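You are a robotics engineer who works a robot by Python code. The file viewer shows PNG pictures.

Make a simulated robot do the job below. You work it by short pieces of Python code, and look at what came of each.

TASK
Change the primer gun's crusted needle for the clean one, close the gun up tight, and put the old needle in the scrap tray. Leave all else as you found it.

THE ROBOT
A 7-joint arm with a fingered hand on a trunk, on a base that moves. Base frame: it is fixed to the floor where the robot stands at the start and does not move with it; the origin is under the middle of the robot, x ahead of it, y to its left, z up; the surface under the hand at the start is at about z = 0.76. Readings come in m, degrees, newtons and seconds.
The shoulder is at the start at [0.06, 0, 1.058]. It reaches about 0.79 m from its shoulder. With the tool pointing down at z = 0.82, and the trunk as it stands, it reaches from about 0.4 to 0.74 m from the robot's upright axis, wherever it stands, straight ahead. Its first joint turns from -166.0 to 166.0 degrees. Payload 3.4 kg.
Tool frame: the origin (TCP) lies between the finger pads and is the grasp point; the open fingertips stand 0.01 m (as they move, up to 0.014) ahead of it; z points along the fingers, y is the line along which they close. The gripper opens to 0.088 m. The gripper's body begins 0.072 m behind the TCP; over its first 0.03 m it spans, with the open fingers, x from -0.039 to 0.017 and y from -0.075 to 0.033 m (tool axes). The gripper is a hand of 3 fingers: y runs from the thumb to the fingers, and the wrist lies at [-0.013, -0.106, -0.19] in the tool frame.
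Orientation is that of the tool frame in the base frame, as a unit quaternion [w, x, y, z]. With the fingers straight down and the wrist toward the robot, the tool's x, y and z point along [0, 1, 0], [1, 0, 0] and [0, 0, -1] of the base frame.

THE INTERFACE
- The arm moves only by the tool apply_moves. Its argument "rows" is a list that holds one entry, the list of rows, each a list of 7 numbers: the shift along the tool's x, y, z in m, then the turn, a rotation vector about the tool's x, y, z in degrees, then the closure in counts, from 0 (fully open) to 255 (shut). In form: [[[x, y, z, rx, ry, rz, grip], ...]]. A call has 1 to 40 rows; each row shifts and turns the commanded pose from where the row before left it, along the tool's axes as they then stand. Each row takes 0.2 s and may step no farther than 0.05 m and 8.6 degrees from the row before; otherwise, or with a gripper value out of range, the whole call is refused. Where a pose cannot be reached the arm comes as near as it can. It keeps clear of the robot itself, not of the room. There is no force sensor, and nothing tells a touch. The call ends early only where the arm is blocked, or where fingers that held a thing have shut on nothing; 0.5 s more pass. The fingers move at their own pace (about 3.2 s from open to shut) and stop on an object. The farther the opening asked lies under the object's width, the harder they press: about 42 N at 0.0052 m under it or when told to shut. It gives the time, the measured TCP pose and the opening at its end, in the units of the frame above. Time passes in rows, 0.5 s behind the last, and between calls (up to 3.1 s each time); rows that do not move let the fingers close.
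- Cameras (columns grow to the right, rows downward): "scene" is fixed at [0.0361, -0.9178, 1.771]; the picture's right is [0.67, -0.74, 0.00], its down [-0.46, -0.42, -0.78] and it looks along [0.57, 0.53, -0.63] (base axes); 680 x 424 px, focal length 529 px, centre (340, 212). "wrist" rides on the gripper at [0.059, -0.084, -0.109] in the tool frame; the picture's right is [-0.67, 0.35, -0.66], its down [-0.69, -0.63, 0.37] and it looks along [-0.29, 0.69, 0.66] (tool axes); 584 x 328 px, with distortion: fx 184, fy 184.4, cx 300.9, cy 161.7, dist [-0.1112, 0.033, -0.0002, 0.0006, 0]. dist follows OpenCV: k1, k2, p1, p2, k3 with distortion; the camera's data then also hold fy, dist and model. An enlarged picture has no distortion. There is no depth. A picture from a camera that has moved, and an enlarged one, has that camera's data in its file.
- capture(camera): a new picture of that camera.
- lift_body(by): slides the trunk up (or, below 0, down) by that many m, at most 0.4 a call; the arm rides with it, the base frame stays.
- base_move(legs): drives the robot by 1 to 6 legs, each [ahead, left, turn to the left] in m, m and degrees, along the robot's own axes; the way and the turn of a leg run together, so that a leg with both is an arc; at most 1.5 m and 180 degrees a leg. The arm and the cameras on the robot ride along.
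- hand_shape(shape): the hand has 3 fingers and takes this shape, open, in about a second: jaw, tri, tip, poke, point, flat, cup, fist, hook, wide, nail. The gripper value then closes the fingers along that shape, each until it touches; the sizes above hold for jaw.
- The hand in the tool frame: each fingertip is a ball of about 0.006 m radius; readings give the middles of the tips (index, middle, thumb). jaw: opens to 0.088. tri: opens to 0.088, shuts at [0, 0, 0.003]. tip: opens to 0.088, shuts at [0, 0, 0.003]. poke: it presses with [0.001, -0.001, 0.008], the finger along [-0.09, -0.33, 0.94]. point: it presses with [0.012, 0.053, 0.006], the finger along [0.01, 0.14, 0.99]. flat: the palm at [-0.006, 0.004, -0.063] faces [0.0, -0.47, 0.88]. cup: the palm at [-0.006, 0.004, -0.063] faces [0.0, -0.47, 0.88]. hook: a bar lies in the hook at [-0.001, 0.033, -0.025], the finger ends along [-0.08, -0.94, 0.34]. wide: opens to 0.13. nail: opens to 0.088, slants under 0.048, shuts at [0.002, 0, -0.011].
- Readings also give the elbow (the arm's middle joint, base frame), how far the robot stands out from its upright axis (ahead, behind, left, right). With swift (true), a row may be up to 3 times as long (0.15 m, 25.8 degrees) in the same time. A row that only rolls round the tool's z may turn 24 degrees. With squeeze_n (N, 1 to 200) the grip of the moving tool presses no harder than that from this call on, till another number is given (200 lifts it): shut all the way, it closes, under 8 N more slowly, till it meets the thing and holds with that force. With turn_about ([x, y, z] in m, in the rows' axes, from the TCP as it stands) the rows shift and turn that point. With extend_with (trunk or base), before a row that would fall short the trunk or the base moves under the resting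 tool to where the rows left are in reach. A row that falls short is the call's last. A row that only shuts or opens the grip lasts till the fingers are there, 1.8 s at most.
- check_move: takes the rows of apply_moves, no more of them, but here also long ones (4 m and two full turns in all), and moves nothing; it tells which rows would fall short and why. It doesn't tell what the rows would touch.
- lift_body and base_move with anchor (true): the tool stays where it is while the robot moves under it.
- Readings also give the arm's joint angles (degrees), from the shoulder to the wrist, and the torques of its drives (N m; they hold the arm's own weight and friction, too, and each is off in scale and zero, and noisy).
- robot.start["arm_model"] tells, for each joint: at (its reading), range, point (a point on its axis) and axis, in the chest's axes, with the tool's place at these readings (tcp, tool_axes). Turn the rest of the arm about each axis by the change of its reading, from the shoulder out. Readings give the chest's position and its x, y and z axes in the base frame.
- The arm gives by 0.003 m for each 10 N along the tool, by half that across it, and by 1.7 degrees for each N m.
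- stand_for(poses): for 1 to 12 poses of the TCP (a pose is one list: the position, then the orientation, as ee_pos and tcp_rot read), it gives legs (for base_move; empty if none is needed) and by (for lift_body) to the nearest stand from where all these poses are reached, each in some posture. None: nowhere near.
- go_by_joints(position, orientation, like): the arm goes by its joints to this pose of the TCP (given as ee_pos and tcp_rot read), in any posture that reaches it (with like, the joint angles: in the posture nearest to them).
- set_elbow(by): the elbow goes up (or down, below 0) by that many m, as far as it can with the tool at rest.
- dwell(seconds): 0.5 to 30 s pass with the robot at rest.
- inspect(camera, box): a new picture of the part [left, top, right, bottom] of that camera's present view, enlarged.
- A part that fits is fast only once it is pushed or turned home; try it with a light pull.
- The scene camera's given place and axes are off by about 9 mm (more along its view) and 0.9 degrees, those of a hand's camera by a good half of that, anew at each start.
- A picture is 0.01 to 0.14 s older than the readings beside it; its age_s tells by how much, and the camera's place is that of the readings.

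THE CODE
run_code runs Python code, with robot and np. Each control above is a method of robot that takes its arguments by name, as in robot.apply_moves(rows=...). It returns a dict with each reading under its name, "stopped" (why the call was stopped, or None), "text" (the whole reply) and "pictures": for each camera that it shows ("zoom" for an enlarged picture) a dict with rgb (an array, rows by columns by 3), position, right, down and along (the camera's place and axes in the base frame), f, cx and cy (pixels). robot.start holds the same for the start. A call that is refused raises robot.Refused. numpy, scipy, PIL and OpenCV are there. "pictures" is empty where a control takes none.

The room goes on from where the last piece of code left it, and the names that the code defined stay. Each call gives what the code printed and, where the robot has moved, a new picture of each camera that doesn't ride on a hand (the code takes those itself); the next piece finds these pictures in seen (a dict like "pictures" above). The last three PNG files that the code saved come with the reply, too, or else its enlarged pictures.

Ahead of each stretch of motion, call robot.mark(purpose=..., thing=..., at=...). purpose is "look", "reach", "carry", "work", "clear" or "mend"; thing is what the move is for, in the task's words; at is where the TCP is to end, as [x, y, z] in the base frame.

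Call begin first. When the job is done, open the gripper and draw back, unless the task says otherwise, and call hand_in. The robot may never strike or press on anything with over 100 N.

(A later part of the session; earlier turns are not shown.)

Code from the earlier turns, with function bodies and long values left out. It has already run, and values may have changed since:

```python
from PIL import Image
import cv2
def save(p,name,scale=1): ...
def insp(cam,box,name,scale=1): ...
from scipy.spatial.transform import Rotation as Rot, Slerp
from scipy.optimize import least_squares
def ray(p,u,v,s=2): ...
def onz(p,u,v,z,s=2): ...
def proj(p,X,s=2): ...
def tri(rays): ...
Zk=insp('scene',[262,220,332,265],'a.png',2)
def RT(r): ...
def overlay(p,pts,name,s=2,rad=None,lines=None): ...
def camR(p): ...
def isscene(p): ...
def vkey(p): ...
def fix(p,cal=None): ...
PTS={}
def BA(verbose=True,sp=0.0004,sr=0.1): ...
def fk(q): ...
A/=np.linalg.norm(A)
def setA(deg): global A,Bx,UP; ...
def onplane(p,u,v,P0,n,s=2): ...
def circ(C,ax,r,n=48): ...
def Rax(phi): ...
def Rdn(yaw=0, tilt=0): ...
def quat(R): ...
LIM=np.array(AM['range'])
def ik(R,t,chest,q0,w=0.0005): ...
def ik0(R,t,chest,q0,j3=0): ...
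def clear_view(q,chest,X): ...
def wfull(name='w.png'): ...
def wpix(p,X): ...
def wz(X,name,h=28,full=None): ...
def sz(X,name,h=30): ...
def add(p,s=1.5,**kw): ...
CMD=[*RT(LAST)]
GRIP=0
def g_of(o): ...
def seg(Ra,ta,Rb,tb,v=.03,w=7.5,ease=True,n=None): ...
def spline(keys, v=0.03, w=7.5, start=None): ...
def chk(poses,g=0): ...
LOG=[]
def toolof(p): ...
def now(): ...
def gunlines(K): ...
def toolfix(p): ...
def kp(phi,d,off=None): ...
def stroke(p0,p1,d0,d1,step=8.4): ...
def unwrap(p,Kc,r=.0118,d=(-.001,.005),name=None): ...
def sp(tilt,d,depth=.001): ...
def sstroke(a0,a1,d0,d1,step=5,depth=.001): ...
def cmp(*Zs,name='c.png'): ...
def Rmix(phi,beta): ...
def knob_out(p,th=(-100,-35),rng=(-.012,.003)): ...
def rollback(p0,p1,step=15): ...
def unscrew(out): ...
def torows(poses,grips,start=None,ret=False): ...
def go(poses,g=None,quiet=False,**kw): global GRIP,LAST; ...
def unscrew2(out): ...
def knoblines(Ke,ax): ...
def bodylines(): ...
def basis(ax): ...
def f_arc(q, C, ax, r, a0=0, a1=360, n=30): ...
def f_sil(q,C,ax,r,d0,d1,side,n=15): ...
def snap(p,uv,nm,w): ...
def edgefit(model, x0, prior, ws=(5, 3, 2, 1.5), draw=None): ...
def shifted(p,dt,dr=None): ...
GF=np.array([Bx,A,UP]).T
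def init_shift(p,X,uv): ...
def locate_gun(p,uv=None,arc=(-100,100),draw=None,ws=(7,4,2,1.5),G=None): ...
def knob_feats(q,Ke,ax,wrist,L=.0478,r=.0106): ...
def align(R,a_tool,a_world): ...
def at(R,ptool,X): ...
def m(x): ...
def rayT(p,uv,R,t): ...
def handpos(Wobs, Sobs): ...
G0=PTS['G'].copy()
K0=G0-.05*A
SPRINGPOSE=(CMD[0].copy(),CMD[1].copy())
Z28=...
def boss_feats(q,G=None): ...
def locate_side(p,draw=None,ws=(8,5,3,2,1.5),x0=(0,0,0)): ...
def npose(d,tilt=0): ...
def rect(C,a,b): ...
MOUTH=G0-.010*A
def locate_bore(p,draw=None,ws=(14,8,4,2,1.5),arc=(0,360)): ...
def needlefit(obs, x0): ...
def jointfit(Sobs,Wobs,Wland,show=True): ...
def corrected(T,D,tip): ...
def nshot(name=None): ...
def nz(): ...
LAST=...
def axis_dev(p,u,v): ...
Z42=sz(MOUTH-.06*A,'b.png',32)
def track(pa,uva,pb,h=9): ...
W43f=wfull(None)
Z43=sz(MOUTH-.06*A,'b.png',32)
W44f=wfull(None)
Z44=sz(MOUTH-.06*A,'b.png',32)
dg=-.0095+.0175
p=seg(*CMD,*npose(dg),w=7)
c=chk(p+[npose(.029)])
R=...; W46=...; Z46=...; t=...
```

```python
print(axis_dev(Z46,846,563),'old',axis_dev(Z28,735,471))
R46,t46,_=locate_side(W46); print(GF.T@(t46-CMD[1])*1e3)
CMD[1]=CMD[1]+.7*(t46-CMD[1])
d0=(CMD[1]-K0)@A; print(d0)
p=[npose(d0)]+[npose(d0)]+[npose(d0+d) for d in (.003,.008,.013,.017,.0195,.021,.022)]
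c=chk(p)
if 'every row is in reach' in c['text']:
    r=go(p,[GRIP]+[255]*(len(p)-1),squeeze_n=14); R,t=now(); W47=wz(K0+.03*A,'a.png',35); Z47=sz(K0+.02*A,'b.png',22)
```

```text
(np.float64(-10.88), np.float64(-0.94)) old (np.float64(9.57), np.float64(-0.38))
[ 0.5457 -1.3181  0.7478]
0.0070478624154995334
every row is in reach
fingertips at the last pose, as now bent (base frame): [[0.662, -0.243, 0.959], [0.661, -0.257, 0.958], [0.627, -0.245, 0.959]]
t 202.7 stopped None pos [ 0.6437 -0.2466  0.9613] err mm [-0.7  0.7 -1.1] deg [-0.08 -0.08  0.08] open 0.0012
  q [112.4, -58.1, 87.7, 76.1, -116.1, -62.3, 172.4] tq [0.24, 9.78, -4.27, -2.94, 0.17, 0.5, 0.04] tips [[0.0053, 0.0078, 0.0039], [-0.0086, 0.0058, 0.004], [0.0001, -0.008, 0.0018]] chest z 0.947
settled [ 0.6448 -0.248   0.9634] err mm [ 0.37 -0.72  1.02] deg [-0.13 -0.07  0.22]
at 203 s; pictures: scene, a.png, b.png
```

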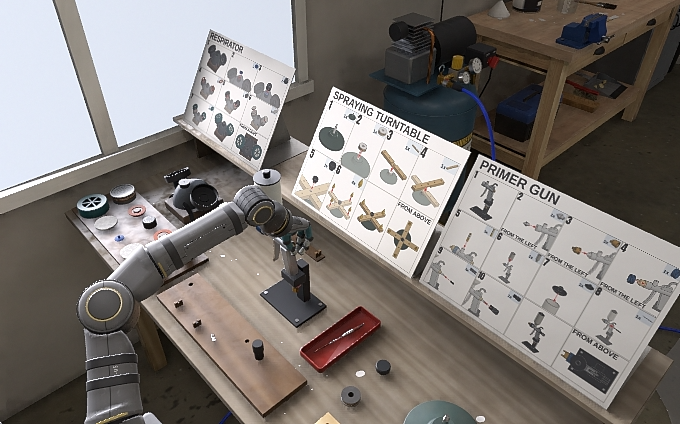

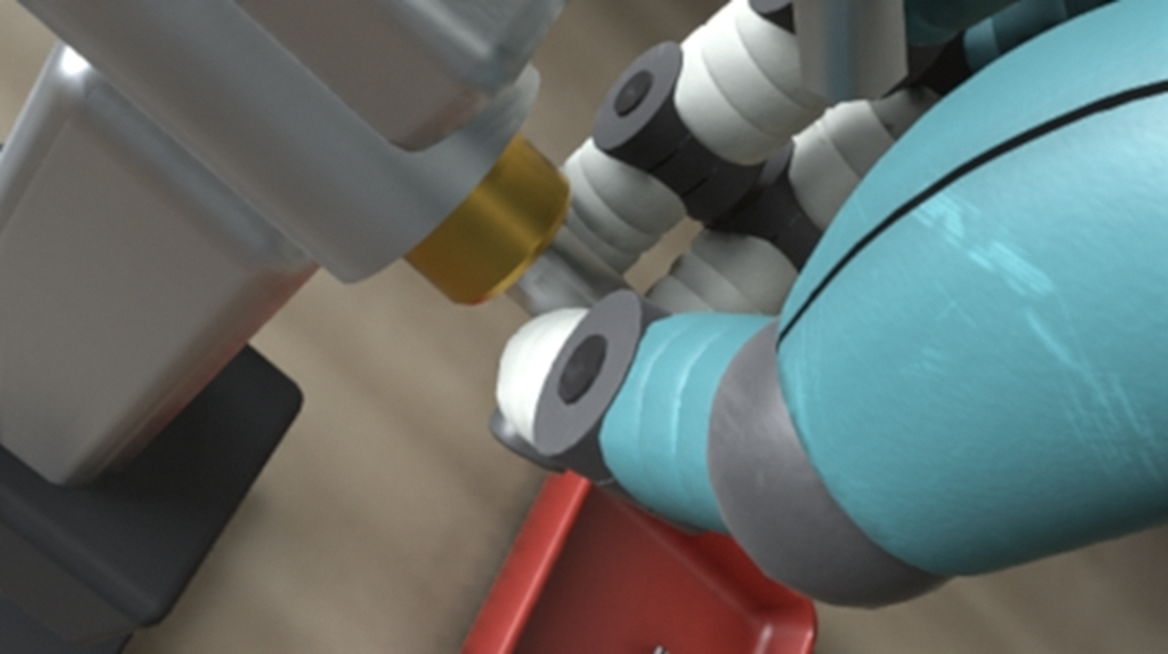

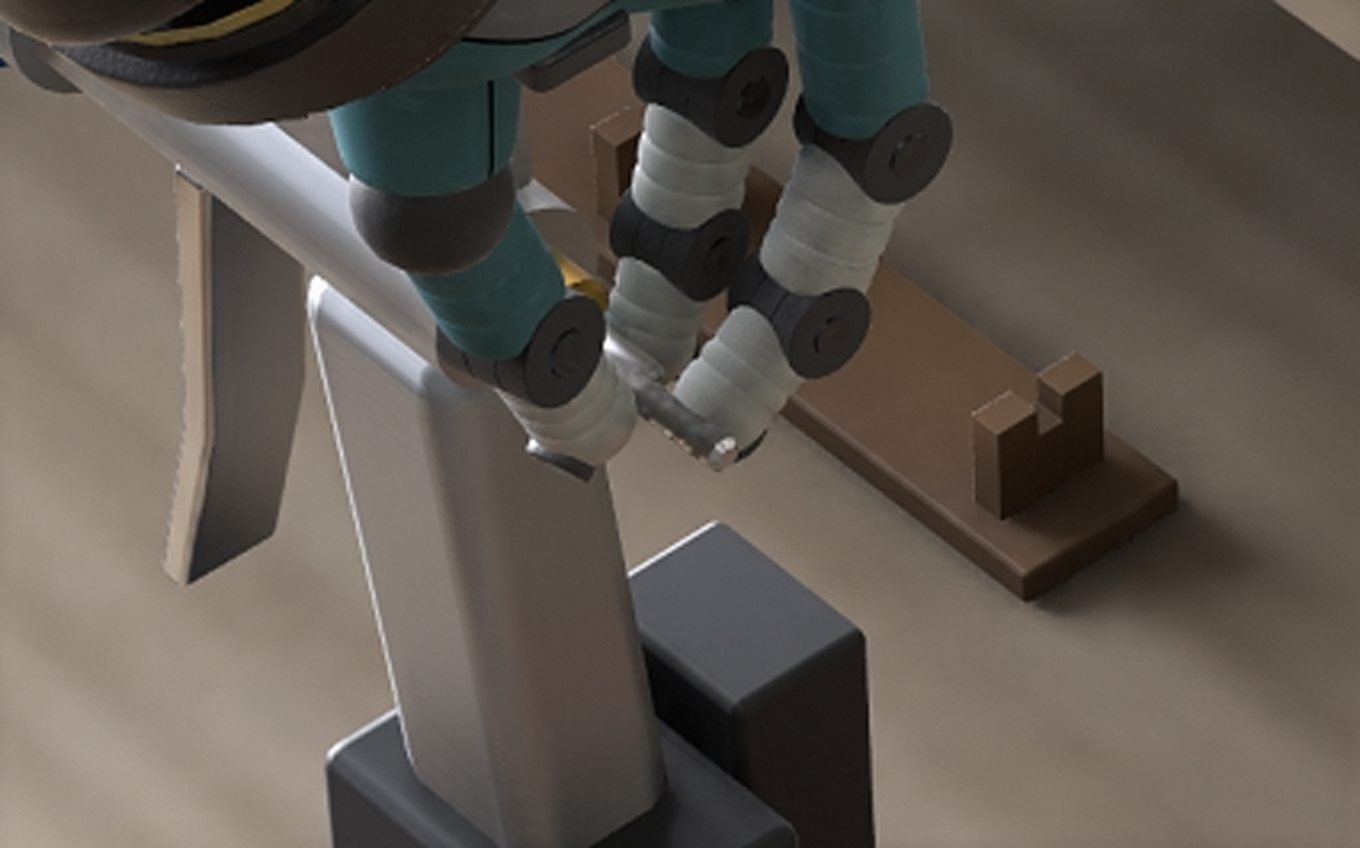

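```python
print(axis_dev(Z47,724,455))
robot.mark(purpose='clear',thing="clean needle",at=[float(a) for a in npose(-.02)[1]])
r=go([tuple(CMD)],g_of(.02)); R,t=now(); W48=wz(K0+.03*A,'a.png',35); Z48=sz(K0+.02*A,'b.png',22)
```

```text
(np.float64(12.2), np.float64(0.32))
t 204.1 stopped None pos [ 0.6441 -0.2463  0.9608] err mm [-0.3  1.  -1.6] deg [-0.08 -0.08  0.08] open 0.0196
  q [112.5, -58.2, 87.8, 76.0, -116.1, -62.3, 172.4] tq [-0.09, 10.27, -4.54, -2.62, 0.06, 0.48, 0.0] tips [[0.0046, 0.0154, 0.0029], [-0.0092, 0.0161, 0.0029], [0.0001, -0.0172, 0.0027]] chest z 0.947
settled [ 0.6452 -0.2477  0.963 ] err mm [ 0.76 -0.48  0.59] deg [-0.12 -0.06  0.23]
at 204 s; pictures: scene, a.png, b.png
```

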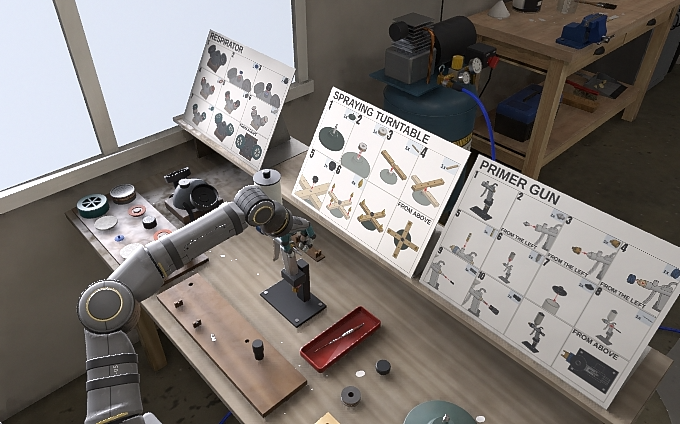

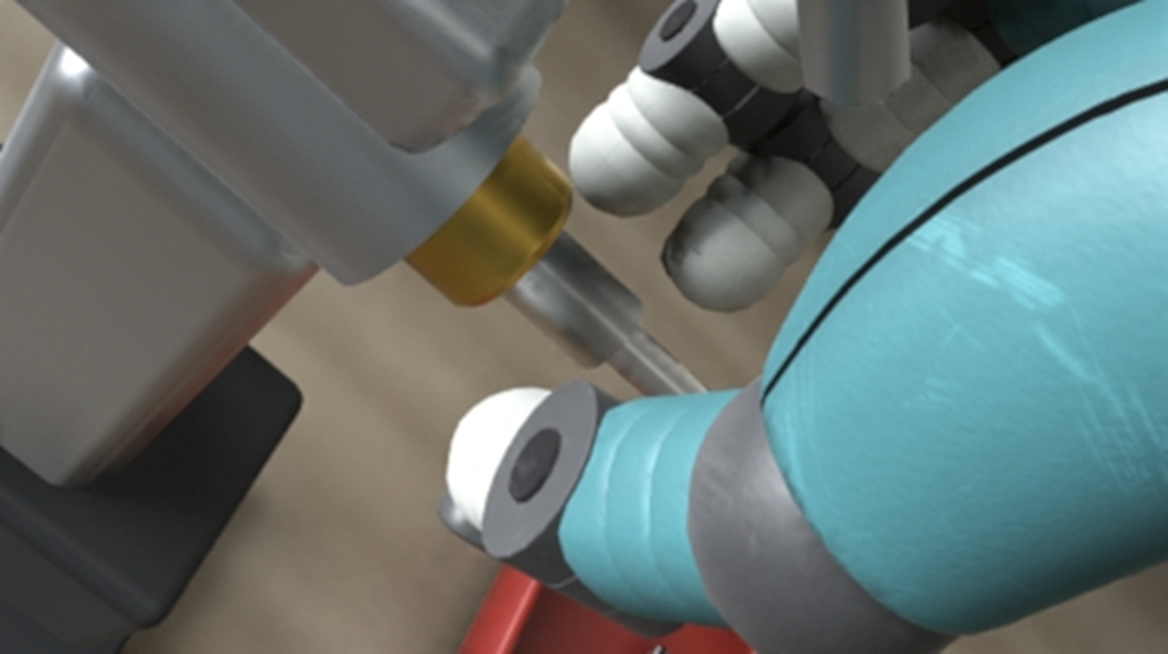

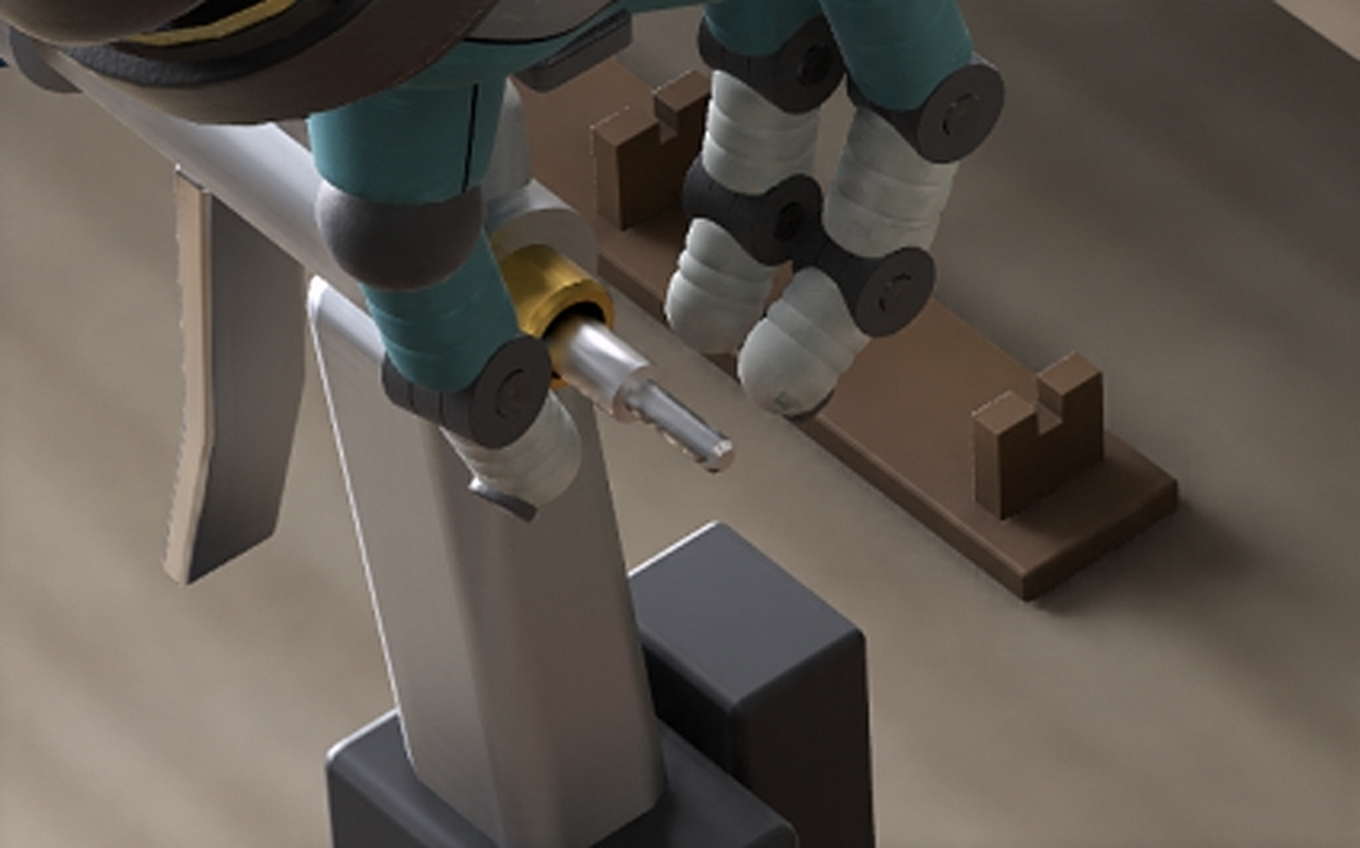

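```python
print(axis_dev(Z48,721,458))
P9=insp('scene',[420,255,520,320],'s.png',2)
ims=[insp('scene',[420,255,520,320],'s.png',2)['rgb'].astype(float) for i in range(3)]
im=np.mean(ims,0).astype(np.uint8)
Image.fromarray(im[85:150,125:195]).resize((70*14,65*14),Image.BICUBIC).save('a.png')
Image.fromarray(im[263:333,393:468]).resize((75*13,70*13),Image.BICUBIC).save('b.png')
Wn=wfull('c.png')
```

```text
(np.float64(12.3), np.float64(-0.18))
at 204 s; pictures: a.png, b.png, c.png
```

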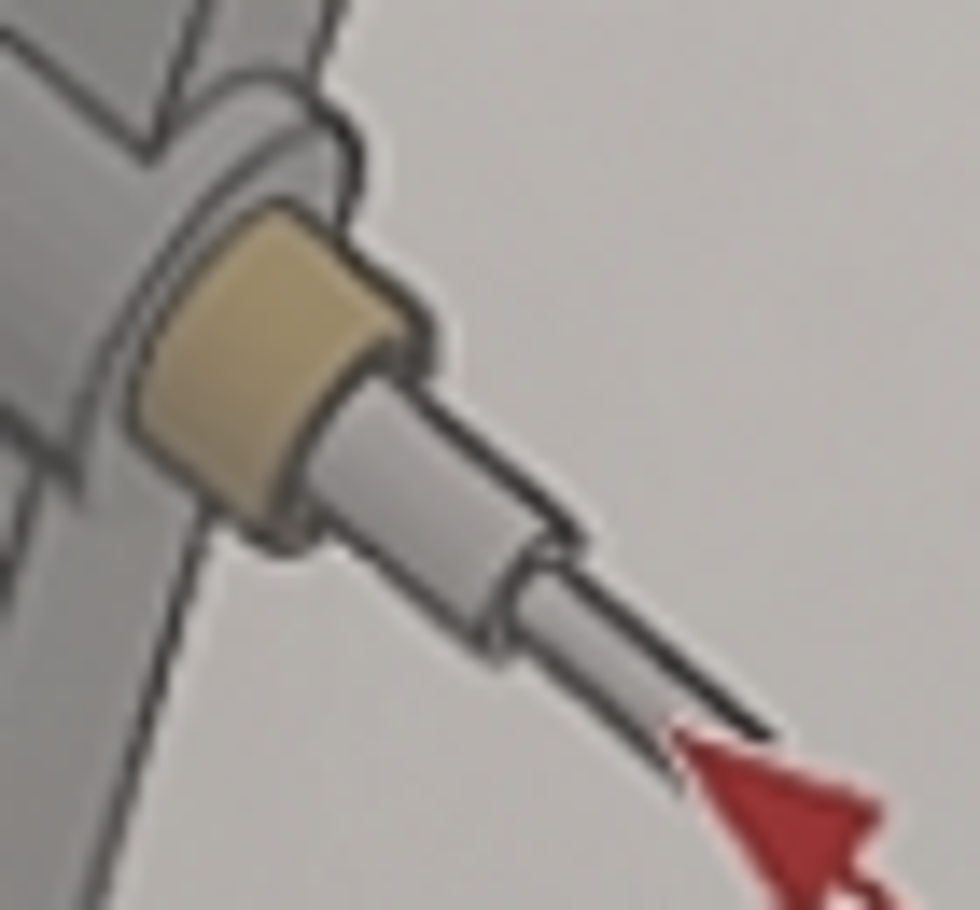

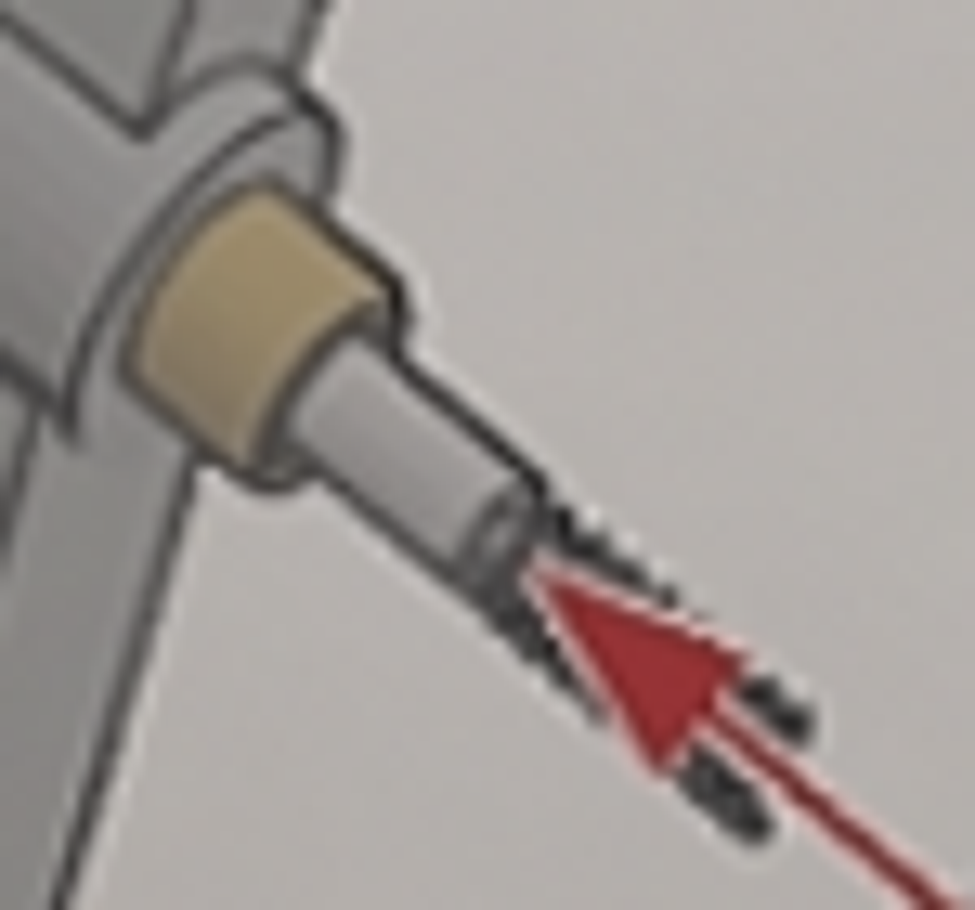

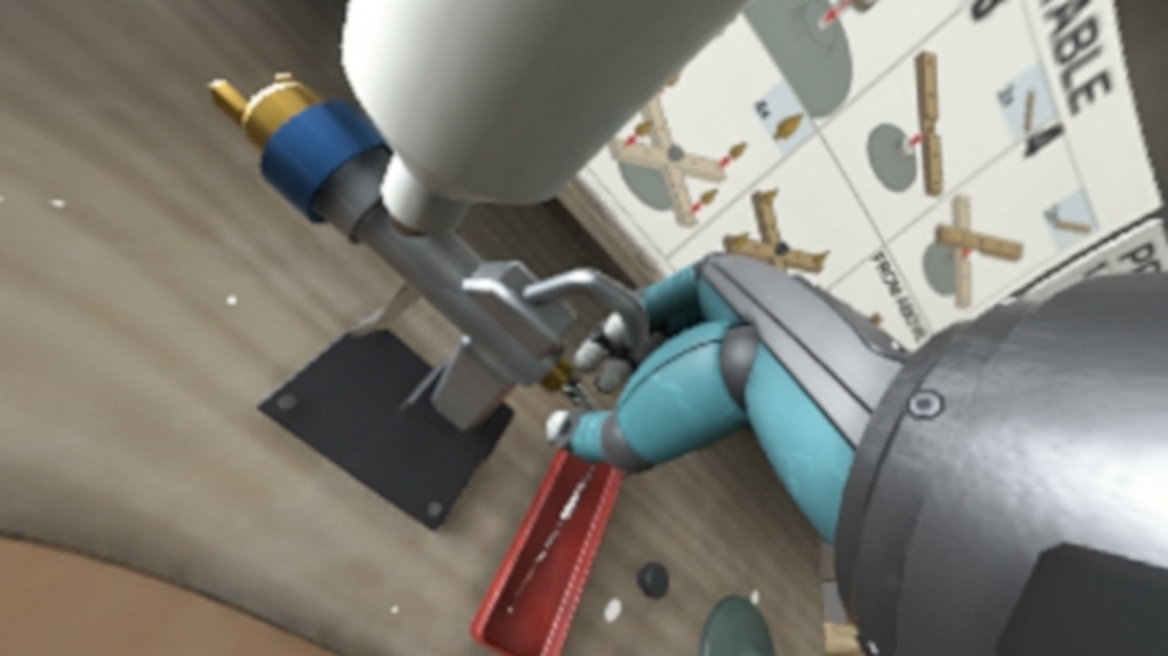

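```python
import inspect as _i
p=robot.capture(camera='scene')['pictures']['scene']; save(p,'s.png',2)
wfull('w.png')
sz(K0+.025*A,'sz.png',25)
print(PTS)
```

```text
{'hole2': array([0.5058, 0.0159, 0.776 ]), 'hole1': array([ 0.4847, -0.2328,  0.776 ]), 'pintop': array([ 0.4347, -0.1735,  0.788 ]), 'pegtop': array([ 0.4753, -0.2872,  0.7915]), 'ntip': array([0.4462, 0.0291, 0.7912]), 'ntail': array([ 0.4345, -0.1163,  0.7897]), 'boardTL': array([0.4232, 0.0467, 0.7761]), 'boardBR': array([ 0.5044, -0.41  ,  0.7759]), 'boltL': array([ 0.6192, -0.1463,  0.7728]), 'boltF': array([ 0.6089, -0.2714,  0.7725]), 'plateL': array([ 0.609 , -0.1343,  0.7659]), 'spot': array([ 0.6566, -0.0719,  0.7605]), 'spot2': array([ 0.6029, -0.4786,  0.7605]), 'washer': array([ 0.5423, -0.5034,  0.7746]), 'horn': array([ 0.647 , -0.0916,  0.9614]), 'trig': array([ 0.6448, -0.1584,  0.8713]), 's3': array([0.6379, 0.0564, 0.7604]), 's4': array([0.6261, 0.0968, 0.7604]), 's5': array([0.6428, 0.0243, 0.7605]), 's6': array([0.6545, 0.0167, 0.7605]), 's7': array([ 0.5271, -0.3626,  0.7604]), 's8': array([ 0.502 , -0.4266,  0.7605]), 's9': array([ 0.4232, -0.4244,  0.7605]), 'boltR': array([ 0.6846, -0.2777,  0.7724]), 'knobend': array([ 0.6419, -0.2757,  0.9605]), 's10': array([ 0.5442, -0.2851,  0.7605]), 's11': array([ 0.5489, -0.427 ,  0.7605]), 'boltB': array([ 0.6949, -0.153 ,  0.7725]), 'G': array([ 0.6458, -0.2264,  0.9602]), 'pinbase': array([ 0.4347, -0.1735,  0.7761]), 'pegbase': array([ 0.4753, -0.2872,  0.776 ]), 'crA': array([ 0.4448, -0.113 ,  0.7931]), 'crB': array([ 0.4251, -0.1115,  0.7928])}
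at 204 s; pictures: s.png, w.png, sz.png
```

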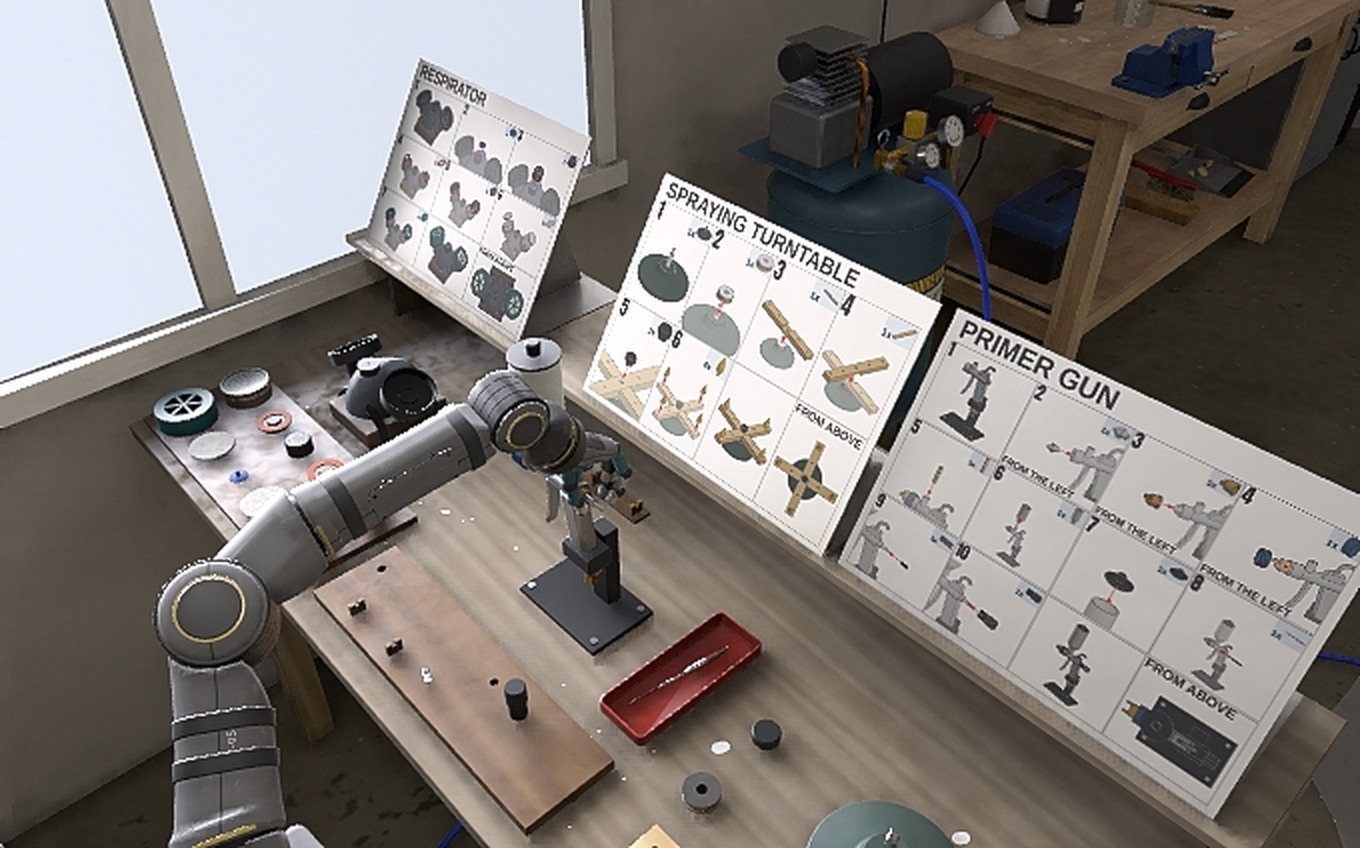

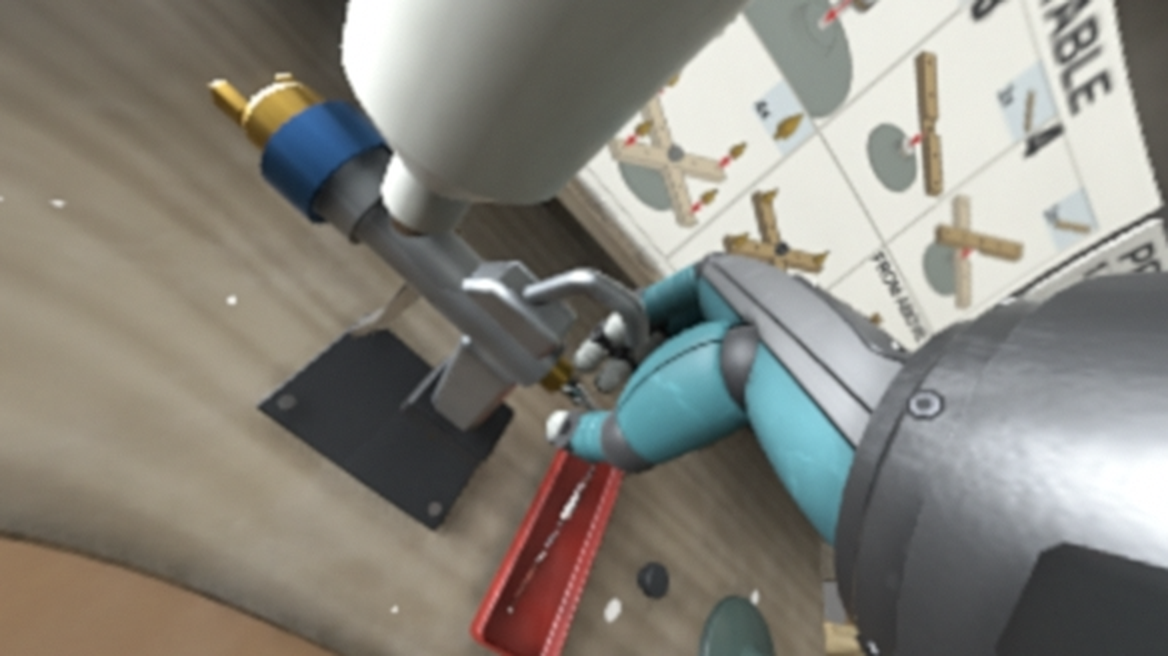

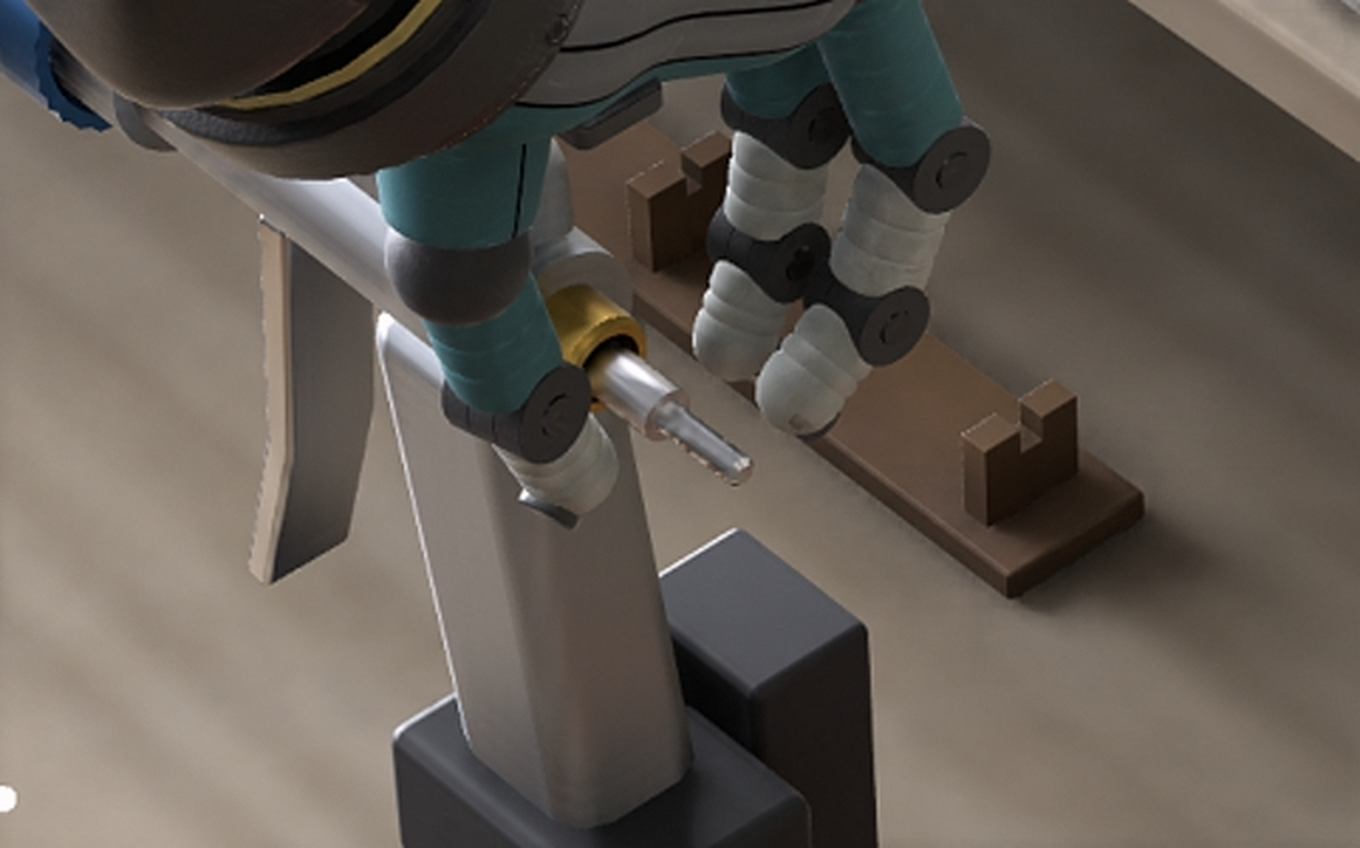

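```python
Rb,tb=npose(-.02)
Rs=SPRINGPOSE[0]
keys=[(Rb,tb),(Rdn(5),np.array([.56,-.275,.945])),(Rs,np.array([.4335,-.174,.85]))]
P=spline(keys,v=.03)
print(len(P)); c=chk(P,GRIP)
for l in LOG:
    r=l[2]; print(r['t'],np.round(l[1],4),r['ee_pos'],r['joint angles'],r['opening'],r['chest position'][2])
```

```text
12
would fall short: row 11, 12 (row 11: the arm would meet the robot's body; short by 0.025 m and 1.0 degrees; another posture of the arm reaches the last pose; with extend_with the robot looks for a place from which the rows are in reach)
fingertips at the last pose, as now bent (base frame): [[0.449, -0.166, 0.846], [0.451, -0.179, 0.846], [0.417, -0.176, 0.846]]
9.2 [ 0.6411 -0.2996  0.9601] [0.6406, -0.2983, 0.9596] [18.9, 56.8, 25.9, 43.0, 33.5, 98.3, 107.2] 0.0415 0.9475
12.2 [ 0.6437 -0.2663  0.96  ] [0.6459, -0.2639, 0.9587] [15.6, 56.5, 26.4, 43.7, 34.0, 94.8, 108.7] 0.0154 0.9475
17.4 [ 0.6403 -0.2662  0.9616] [0.6479, -0.2688, 0.9643] [49.5, 99.0, 84.9, 79.6, 44.0, 52.0, -102.4] 0.0 0.9464
23.7 [ 0.6428 -0.2883  0.9602] [0.6433, -0.2866, 0.9624] [23.1, 47.8, 29.4, 59.1, 32.7, 83.0, 92.5] 0.038 0.9486
26.5 [ 0.6427 -0.2622  0.9606] [0.6447, -0.2596, 0.9619] [20.6, 47.3, 29.7, 59.9, 33.0, 80.6, 94.1] 0.0146 0.9486
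28.3 [ 0.6427 -0.2622  0.9606] [0.6416, -0.26, 0.9613] [28.5, 37.0, 34.7, 79.9, 38.3, 59.1, 67.9] 0.012 0.9482
33.6 [ 0.6427 -0.2622  0.9616] [0.6432, -0.2607, 0.961] [-3.5, 23.2, 20.7, 78.9, -31.2, 48.3, 40.3] 0.0402 0.9482
35.4 [ 0.6427 -0.2622  0.9616] [0.6412, -0.2608, 0.9584] [-3.4, 23.3, 20.8, 79.0, -31.0, 48.3, 40.1] 0.0127 0.9473
37.3 [ 0.6422 -0.2622  0.9615] [0.6447, -0.2598, 0.9594] [-20.1, 11.0, 4.1, 109.0, -98.6, 26.9, 111.3] 0.0115 0.9461
39.4 [ 0.6409 -0.2624  0.9616] [0.6465, -0.2599, 0.9603] [-21.8, 19.7, 5.0, 121.0, -145.4, 64.4, 157.6] 0.0114 0.9462
46.4 [ 0.6433 -0.2653  0.9602] [0.6446, -0.2635, 0.9577] [14.5, 55.6, 23.1, 44.6, 36.8, 95.0, 108.1] 0.039 0.9468
49.5 [ 0.6434 -0.2655  0.9607] [0.6451, -0.2628, 0.9602] [22.0, 39.5, 26.5, 72.3, 39.4, 69.0, 76.6] 0.018 0.9468
53.8 [ 0.6414 -0.2661  0.961 ] [0.6422, -0.265, 0.9616] [41.3, 76.3, 57.7, 79.6, 78.7, 71.4, -114.3] 0.0179 0.9478
54.3 [ 0.6412 -0.2691  0.961 ] [0.6411, -0.2637, 0.9597] [41.5, 76.2, 57.7, 79.8, 78.7, 71.4, -114.3] 0.0171 0.9478
64.5 [ 0.6412 -0.2696  0.961 ] [0.6413, -0.2642, 0.96] [43.1, 77.9, 60.5, 80.4, 76.1, 68.9, -113.9] 0.017 0.9466
74.9 [ 0.6411 -0.27    0.961 ] [0.6409, -0.2634, 0.96] [44.3, 80.5, 63.8, 80.1, 72.1, 66.6, -113.0] 0.0171 0.947
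85.4 [ 0.6411 -0.2706  0.961 ] [0.6402, -0.2644, 0.9612] [45.4, 83.4, 67.0, 79.8, 67.9, 64.5, -111.7] 0.0164 0.948
95.9 [ 0.641 -0.271  0.961] [0.6416, -0.2648, 0.9618] [46.5, 85.7, 70.0, 79.9, 64.6, 62.2, -110.9] 0.0164 0.9472
100.3 [ 0.6429 -0.2701  0.9602] [0.6463, -0.2658, 0.9591] [15.1, 56.6, 24.9, 43.1, 35.2, 95.2, 109.0] 0.0375 0.9469
106.7 [ 0.6411 -0.2704  0.961 ] [0.6384, -0.2655, 0.9627] [47.1, 86.2, 70.5, 80.3, 63.6, 62.1, -110.3] 0.0153 0.948
111.0 [ 0.6434 -0.2706  0.96  ] [0.6452, -0.2694, 0.9595] [15.5, 56.4, 25.2, 43.7, 35.0, 95.3, 108.8] 0.0385 0.9471
117.3 [ 0.6404 -0.2733  0.9612] [0.6398, -0.2686, 0.9615] [47.8, 86.6, 71.1, 80.7, 63.2, 61.4, -110.3] 0.0156 0.9476
121.5 [ 0.6434 -0.2701  0.9599] [0.6447, -0.2685, 0.9595] [15.8, 56.3, 25.5, 43.8, 34.5, 95.3, 108.7] 0.0373 0.9489
127.8 [ 0.6405 -0.2726  0.9612] [0.6403, -0.2729, 0.9605] [48.6, 89.0, 73.6, 80.2, 59.2, 60.0, -108.7] 0.0162 0.9486
129.5 [ 0.6346 -0.3203  0.9627] [0.6339, -0.32, 0.961] [53.8, 87.4, 72.1, 80.0, 57.4, 64.4, -104.1] 0.0153 0.9486
132.8 [ 0.4725 -0.2852  0.8349] [0.4724, -0.2837, 0.8343] [68.1, 9.3, 77.3, 129.6, 39.4, 25.7, -75.3] 0.0153 0.9486
134.3 [ 0.4737 -0.2861  0.8118] [0.4729, -0.2826, 0.8129] [60.2, 15.4, 70.0, 130.6, 34.3, 19.9, -73.9] 0.0149 0.9468
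136.7 [ 0.4737 -0.2861  0.8478] [0.4738, -0.2829, 0.8477] [74.6, 4.8, 82.6, 128.5, 43.7, 30.0, -77.2] 0.036 0.9467
140.1 [ 0.6398 -0.282   0.9617] [0.6402, -0.2823, 0.9612] [59.1, 71.7, 70.3, 101.4, 82.7, 37.5, -85.9] 0.0217 0.9473
142.8 [ 0.6411 -0.267   0.9617] [0.6424, -0.2658, 0.9621] [57.5, 72.7, 71.3, 101.6, 85.1, 35.7, -89.1] 0.0005 0.9473
144.0 [ 0.6403 -0.277   0.9617] [0.6403, -0.2762, 0.9615] [58.5, 72.0, 70.7, 101.6, 83.7, 36.8, -87.2] 0.0 0.9473
145.1 [ 0.639  -0.293   0.9617] [0.6388, -0.2913, 0.9624] [60.1, 70.9, 69.8, 101.3, 81.5, 38.6, -84.1] 0.0 0.9473
149.2 [ 0.4338 -0.1712  0.8086] [0.4329, -0.1692, 0.8099] [90.9, -8.5, 134.0, 130.6, -49.2, 18.6, 79.1] 0.0 0.9466
150.0 [ 0.4339 -0.1731  0.8031] [0.4333, -0.1692, 0.8046] [90.6, -9.5, 133.4, 131.1, -50.0, 17.2, 80.2] 0.0 0.9466
151.9 [ 0.4332 -0.1735  0.7911] [0.4323, -0.1713, 0.7922] [85.6, -13.6, 127.7, 131.7, -47.3, 13.3, 79.8] 0.0 0.9467
153.9 [ 0.4332 -0.1735  0.8211] [0.4338, -0.1705, 0.8215] [79.5, -7.3, 122.0, 130.5, -44.1, 19.5, 73.2] 0.0222 0.9468
158.0 [ 0.6426 -0.2662  0.9622] [0.6422, -0.2648, 0.9629] [21.4, 32.5, 58.3, 78.7, -54.8, 57.2, 50.6] 0.0223 0.9464
160.8 [ 0.6443 -0.2483  0.9624] [0.6457, -0.2473, 0.9629] [17.2, 33.8, 56.8, 76.3, -56.5, 58.7, 52.3] 0.0018 0.9464
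162.4 [ 0.6426 -0.2682  0.9624] [0.6441, -0.2672, 0.9616] [22.7, 32.8, 59.7, 79.3, -56.2, 57.1, 51.0] 0.0017 0.9468
165.0 [ 0.634  -0.3739  0.9624] [0.6351, -0.3736, 0.9621] [46.2, 27.3, 66.7, 88.8, -47.0, 48.8, 37.3] 0.001 0.9465
168.6 [ 0.6941 -0.3937  0.7745] [0.6954, -0.394, 0.7751] [28.0, 83.6, 77.1, 35.6, -40.3, 75.1, -76.6] 0.0009 0.9475
169.0 [ 0.6941 -0.3937  0.7715] [0.6942, -0.3921, 0.7749] [28.3, 83.6, 77.0, 36.1, -40.3, 74.8, -76.5] 0.0009 0.9476
171.6 [ 0.6941 -0.3937  0.8116] [0.694, -0.3936, 0.8103] [27.5, 80.0, 77.3, 34.3, -38.8, 78.3, -75.1] 0.0168 0.9475
176.3 [ 0.437  -0.0888  0.8111] [0.436, -0.0858, 0.8112] [80.7, -30.3, 129.3, 109.8, -16.7, 32.0, 74.3] 0.022 0.9475
178.9 [ 0.4369 -0.0889  0.7931] [0.4383, -0.0893, 0.7937] [81.8, -32.9, 130.1, 110.6, -15.6, 29.1, 74.6] 0.0021 0.9475
180.1 [ 0.4361 -0.0888  0.8211] [0.4371, -0.0873, 0.8227] [79.4, -29.2, 127.5, 109.6, -16.4, 33.5, 73.3] 0.0018 0.9475
184.2 [ 0.6341 -0.3623  0.9634] [0.6351, -0.3627, 0.963] [109.9, -7.0, 116.1, 119.3, -139.8, 13.0, 149.5] 0.0017 0.9478
185.6 [ 0.6337 -0.356   0.9649] [0.6359, -0.357, 0.9645] [96.9, -14.5, 104.3, 117.6, -113.6, 13.3, 136.1] 0.0017 0.9478
186.3 [ 0.6337 -0.356   0.9649] [0.6359, -0.3571, 0.9643] [96.9, -14.5, 104.3, 117.6, -113.6, 13.3, 136.2] 0.0029 0.9478
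190.0 [ 0.6335 -0.3572  0.9654] [0.6355, -0.358, 0.9657] [109.2, -6.3, 115.9, 119.3, -138.6, 12.8, 150.0] 0.0027 0.9478
191.6 [ 0.6359 -0.3299  0.9655] [0.6379, -0.3305, 0.9659] [98.4, -14.1, 107.9, 116.6, -119.5, 12.0, 139.0] 0.0027 0.9478
193.0 [ 0.6375 -0.312   0.9655] [0.6386, -0.3127, 0.9648] [95.7, -18.4, 106.2, 115.0, -113.2, 10.5, 136.9] 0.0029 0.9478
194.1 [ 0.638  -0.302   0.9654] [0.6385, -0.3032, 0.9649] [94.3, -21.2, 105.0, 114.0, -109.2, 9.3, 135.4] 0.0029 0.9478
196.0 [ 0.6409 -0.2641  0.9652] [0.6424, -0.2651, 0.9647] [88.2, -47.4, 91.1, 109.7, -96.5, -8.8, 144.1] 0.0035 0.948
196.7 [ 0.6414 -0.2581  0.9652] [0.6422, -0.258, 0.9639] [88.0, -50.1, 90.3, 108.9, -97.9, -10.5, 147.9] 0.0035 0.948
199.7 [ 0.6427 -0.2683  0.9624] [0.6434, -0.2688, 0.9623] [112.8, -54.6, 89.9, 79.2, -118.7, -59.8, 169.5] 0.0206 0.948
202.7 [ 0.6444 -0.2473  0.9624] [0.6437, -0.2466, 0.9613] [112.4, -58.1, 87.7, 76.1, -116.1, -62.3, 172.4] 0.0012 0.947
204.1 [ 0.6444 -0.2473  0.9624] [0.6441, -0.2463, 0.9608] [112.5, -58.2, 87.8, 76.0, -116.1, -62.3, 172.4] 0.0196 0.947
at 204 s; pictures: scene
```

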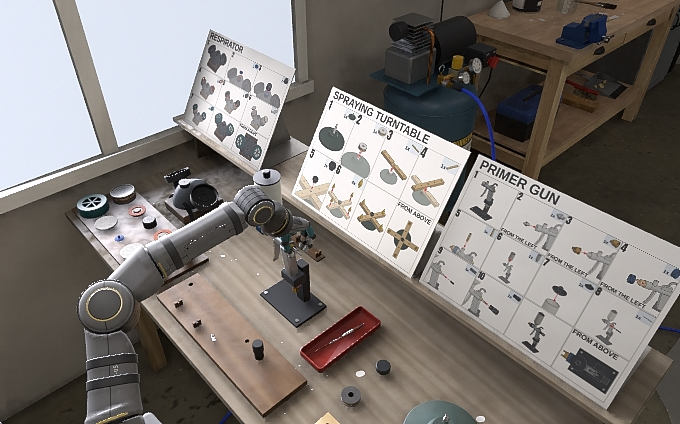

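```python
chest=np.array(LAST['chest position']); q0=np.array(LAST['joint angles'])
def iknear(R,t,q0,w=1e-4):
    def f(q):
        Rq,tq,_,_=fk(q)
        return np.concatenate([(tq+chest-t)*10,Rot.from_matrix(Rq@R.T).as_rotvec(),(q-q0)*w])
    s=least_squares(f,np.clip(q0,LIM[:,0]+1,LIM[:,1]-1),bounds=(LIM[:,0],LIM[:,1])); return s.x,np.linalg.norm(s.fun[:6])
keys=[(Rb,tb),(Rdn(5),np.array([.57,-.285,.945]))]
P=spline(keys,v=.03); q=q0
for R,t in P: q,e=iknear(R,t,q)
print(q,e)
for like in ([79.5,-7.3,122,130.5,-44.1,19.5,73.2],[90.9, -8.5, 134.0, 130.6, -49.2, 18.6, 79.1]):
    q1,e=iknear(Rs,np.array([.4335,-.174,.86]),np.array(like)); print(q1,e)
    for a in np.linspace(0,1,11):
        R,t,e_,w_=fk(q+(q1-q)*a); print(round(a,1),np.round(t+chest,3),np.round(R[:,2],2),np.round(t+chest+R@np.array([.059,-.084,-.109]),3))
```

```text
[  92.8317  -51.7224   78.8999  103.9136 -114.5815  -55.61    154.4318] 7.803132879636146e-06
[ 79.2525   3.1311 124.5279 128.5735 -49.0498  30.3329  72.589 ] 1.4824909738522803e-05
0.0 [ 0.57  -0.285  0.945] [-0. -0. -1.] [ 0.486 -0.226  1.054]
0.1 [ 0.584 -0.262  0.94 ] [ 0.09  0.08 -0.99] [ 0.485 -0.22   1.044]
0.2 [ 0.593 -0.241  0.938] [ 0.17  0.14 -0.97] [ 0.483 -0.211  1.034]
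0.3 [ 0.597 -0.224  0.935] [ 0.24  0.19 -0.95] [ 0.48  -0.201  1.024]
0.4 [ 0.596 -0.21   0.931] [ 0.29  0.22 -0.93] [ 0.474 -0.189  1.015]
0.5 [ 0.588 -0.199  0.923] [ 0.31  0.22 -0.92] [ 0.465 -0.176  1.005]
0.6 [ 0.573 -0.191  0.913] [ 0.31  0.21 -0.93] [ 0.451 -0.164  0.996]
0.7 [ 0.551 -0.184  0.9  ] [ 0.27  0.17 -0.95] [ 0.433 -0.153  0.987]
0.8 [ 0.519 -0.179  0.885] [ 0.21  0.13 -0.97] [ 0.408 -0.143  0.979]
0.9 [ 0.48  -0.175  0.871] [ 0.11  0.07 -0.99] [ 0.377 -0.135  0.972]
1.0 [ 0.434 -0.174  0.86 ] [-0.  0. -1.] [ 0.34  -0.131  0.969]
[ 90.0782   2.4895 135.0803 128.5723 -47.7388  29.7926  71.6363] 1.6426795756993e-05
0.0 [ 0.57  -0.285  0.945] [-0. -0. -1.] [ 0.486 -0.226  1.054]
0.1 [ 0.585 -0.265  0.934] [ 0.08  0.08 -0.99] [ 0.487 -0.222  1.039]
0.2 [ 0.595 -0.245  0.926] [ 0.15  0.14 -0.98] [ 0.487 -0.214  1.025]
0.3 [ 0.599 -0.229  0.919] [ 0.21  0.19 -0.96] [ 0.484 -0.204  1.012]
0.4 [ 0.597 -0.215  0.913] [ 0.26  0.22 -0.94] [ 0.479 -0.192  1.001]
0.5 [ 0.589 -0.203  0.905] [ 0.28  0.22 -0.93] [ 0.469 -0.179  0.991]
0.6 [ 0.573 -0.194  0.895] [ 0.28  0.2  -0.94] [ 0.455 -0.166  0.982]
0.7 [ 0.55  -0.186  0.885] [ 0.24  0.17 -0.95] [ 0.435 -0.154  0.976]
0.8 [ 0.518 -0.18   0.875] [ 0.18  0.13 -0.97] [ 0.409 -0.143  0.971]
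0.9 [ 0.479 -0.175  0.866] [ 0.1   0.07 -0.99] [ 0.378 -0.135  0.968]
1.0 [ 0.434 -0.174  0.86 ] [-0.  0. -1.] [ 0.34  -0.131  0.969]
at 204 s; pictures: none, as the robot has not moved
```

```python
keys=[(Rb,tb),(Rdn(5),np.array([.525,-.285,.945]))]
P=spline([npose(-.005)]+[(Rdn(1),np.array([.625,-.305,.96])),(Rdn(5),np.array([.525,-.285,.945]))],v=.025)
for R,t in P: print(np.round(GF@(t-K0) if GF.shape==(3,3) and abs(GF[1]@A-1)<1e-6 else GF.T@(t-K0),4))
c=chk(P,GRIP)
if 'every row is in reach' in c['text']:
    robot.mark(purpose='clear',thing='clean needle',at=[float(v) for v in P[-1][1]])
    r=go(P,g_of(.022))
    q=np.array(r['joint angles'])
    q1,e=iknear(Rs,np.array([.4335,-.174,.83]),np.array([79.5,-7.3,122,130.5,-44.1,19.5,73.2])); print(q1,e)
    for a in np.linspace(0,1,11):
        R,t,e_,w_=fk(q+(q1-q)*a); print(round(a,1),np.round(t+chest,3),np.round(R[:,2],2))
    SN=sz(K0+.025*A,'sz.png',15)
```

```text
[0.0009 0.0165 0.0022]
[ 0.0001 -0.0065  0.0022]
[-0.0117 -0.0291  0.0002]
[-0.029  -0.0311 -0.0024]
[-0.0493 -0.0314 -0.0054]
[-0.073  -0.0293 -0.0089]
[-0.1004 -0.0233 -0.013 ]
[-0.1156 -0.0183 -0.0152]
every row is in reach
fingertips at the last pose, as now bent (base frame): [[0.541, -0.279, 0.941], [0.541, -0.293, 0.941], [0.508, -0.284, 0.941]]
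t 206.1 stopped None pos [ 0.5258 -0.2829  0.9449] err mm [ 0.8  2.1 -0.1] deg [-0.08 -0.08  0.02] open 0.0217
  q [81.7, -53.8, 70.4, 114.0, -114.7, -56.2, 153.1] tq [-0.18, 5.31, -4.31, -3.61, 0.11, 0.36, 0.04] tips [[0.0049, 0.0174, 0.0023], [-0.0089, 0.0175, 0.0028], [0.0002, -0.0181, 0.003]] chest z 0.947
[ 78.0973  -4.2691 121.5467 130.6108 -47.3271  22.296   74.7123] 1.4166981488259206e-05
0.0 [ 0.527 -0.288  0.945] [ 0. -0. -1.]
0.1 [ 0.543 -0.269  0.932] [ 0.07  0.06 -1.  ]
0.2 [ 0.555 -0.25   0.92 ] [ 0.13  0.11 -0.99]
0.3 [ 0.561 -0.233  0.91 ] [ 0.18  0.15 -0.97]
0.4 [ 0.563 -0.219  0.9  ] [ 0.22  0.17 -0.96]
0.5 [ 0.559 -0.207  0.889] [ 0.25  0.18 -0.95]
0.6 [ 0.548 -0.198  0.877] [ 0.25  0.17 -0.95]
0.7 [ 0.53  -0.19   0.864] [ 0.22  0.14 -0.96]
0.8 [ 0.505 -0.183  0.851] [ 0.17  0.1  -0.98]
0.9 [ 0.473 -0.178  0.839] [ 0.1   0.06 -0.99]
1.0 [ 0.434 -0.174  0.83 ] [-0.  0. -1.]
at 206 s; pictures: scene, sz.png
```

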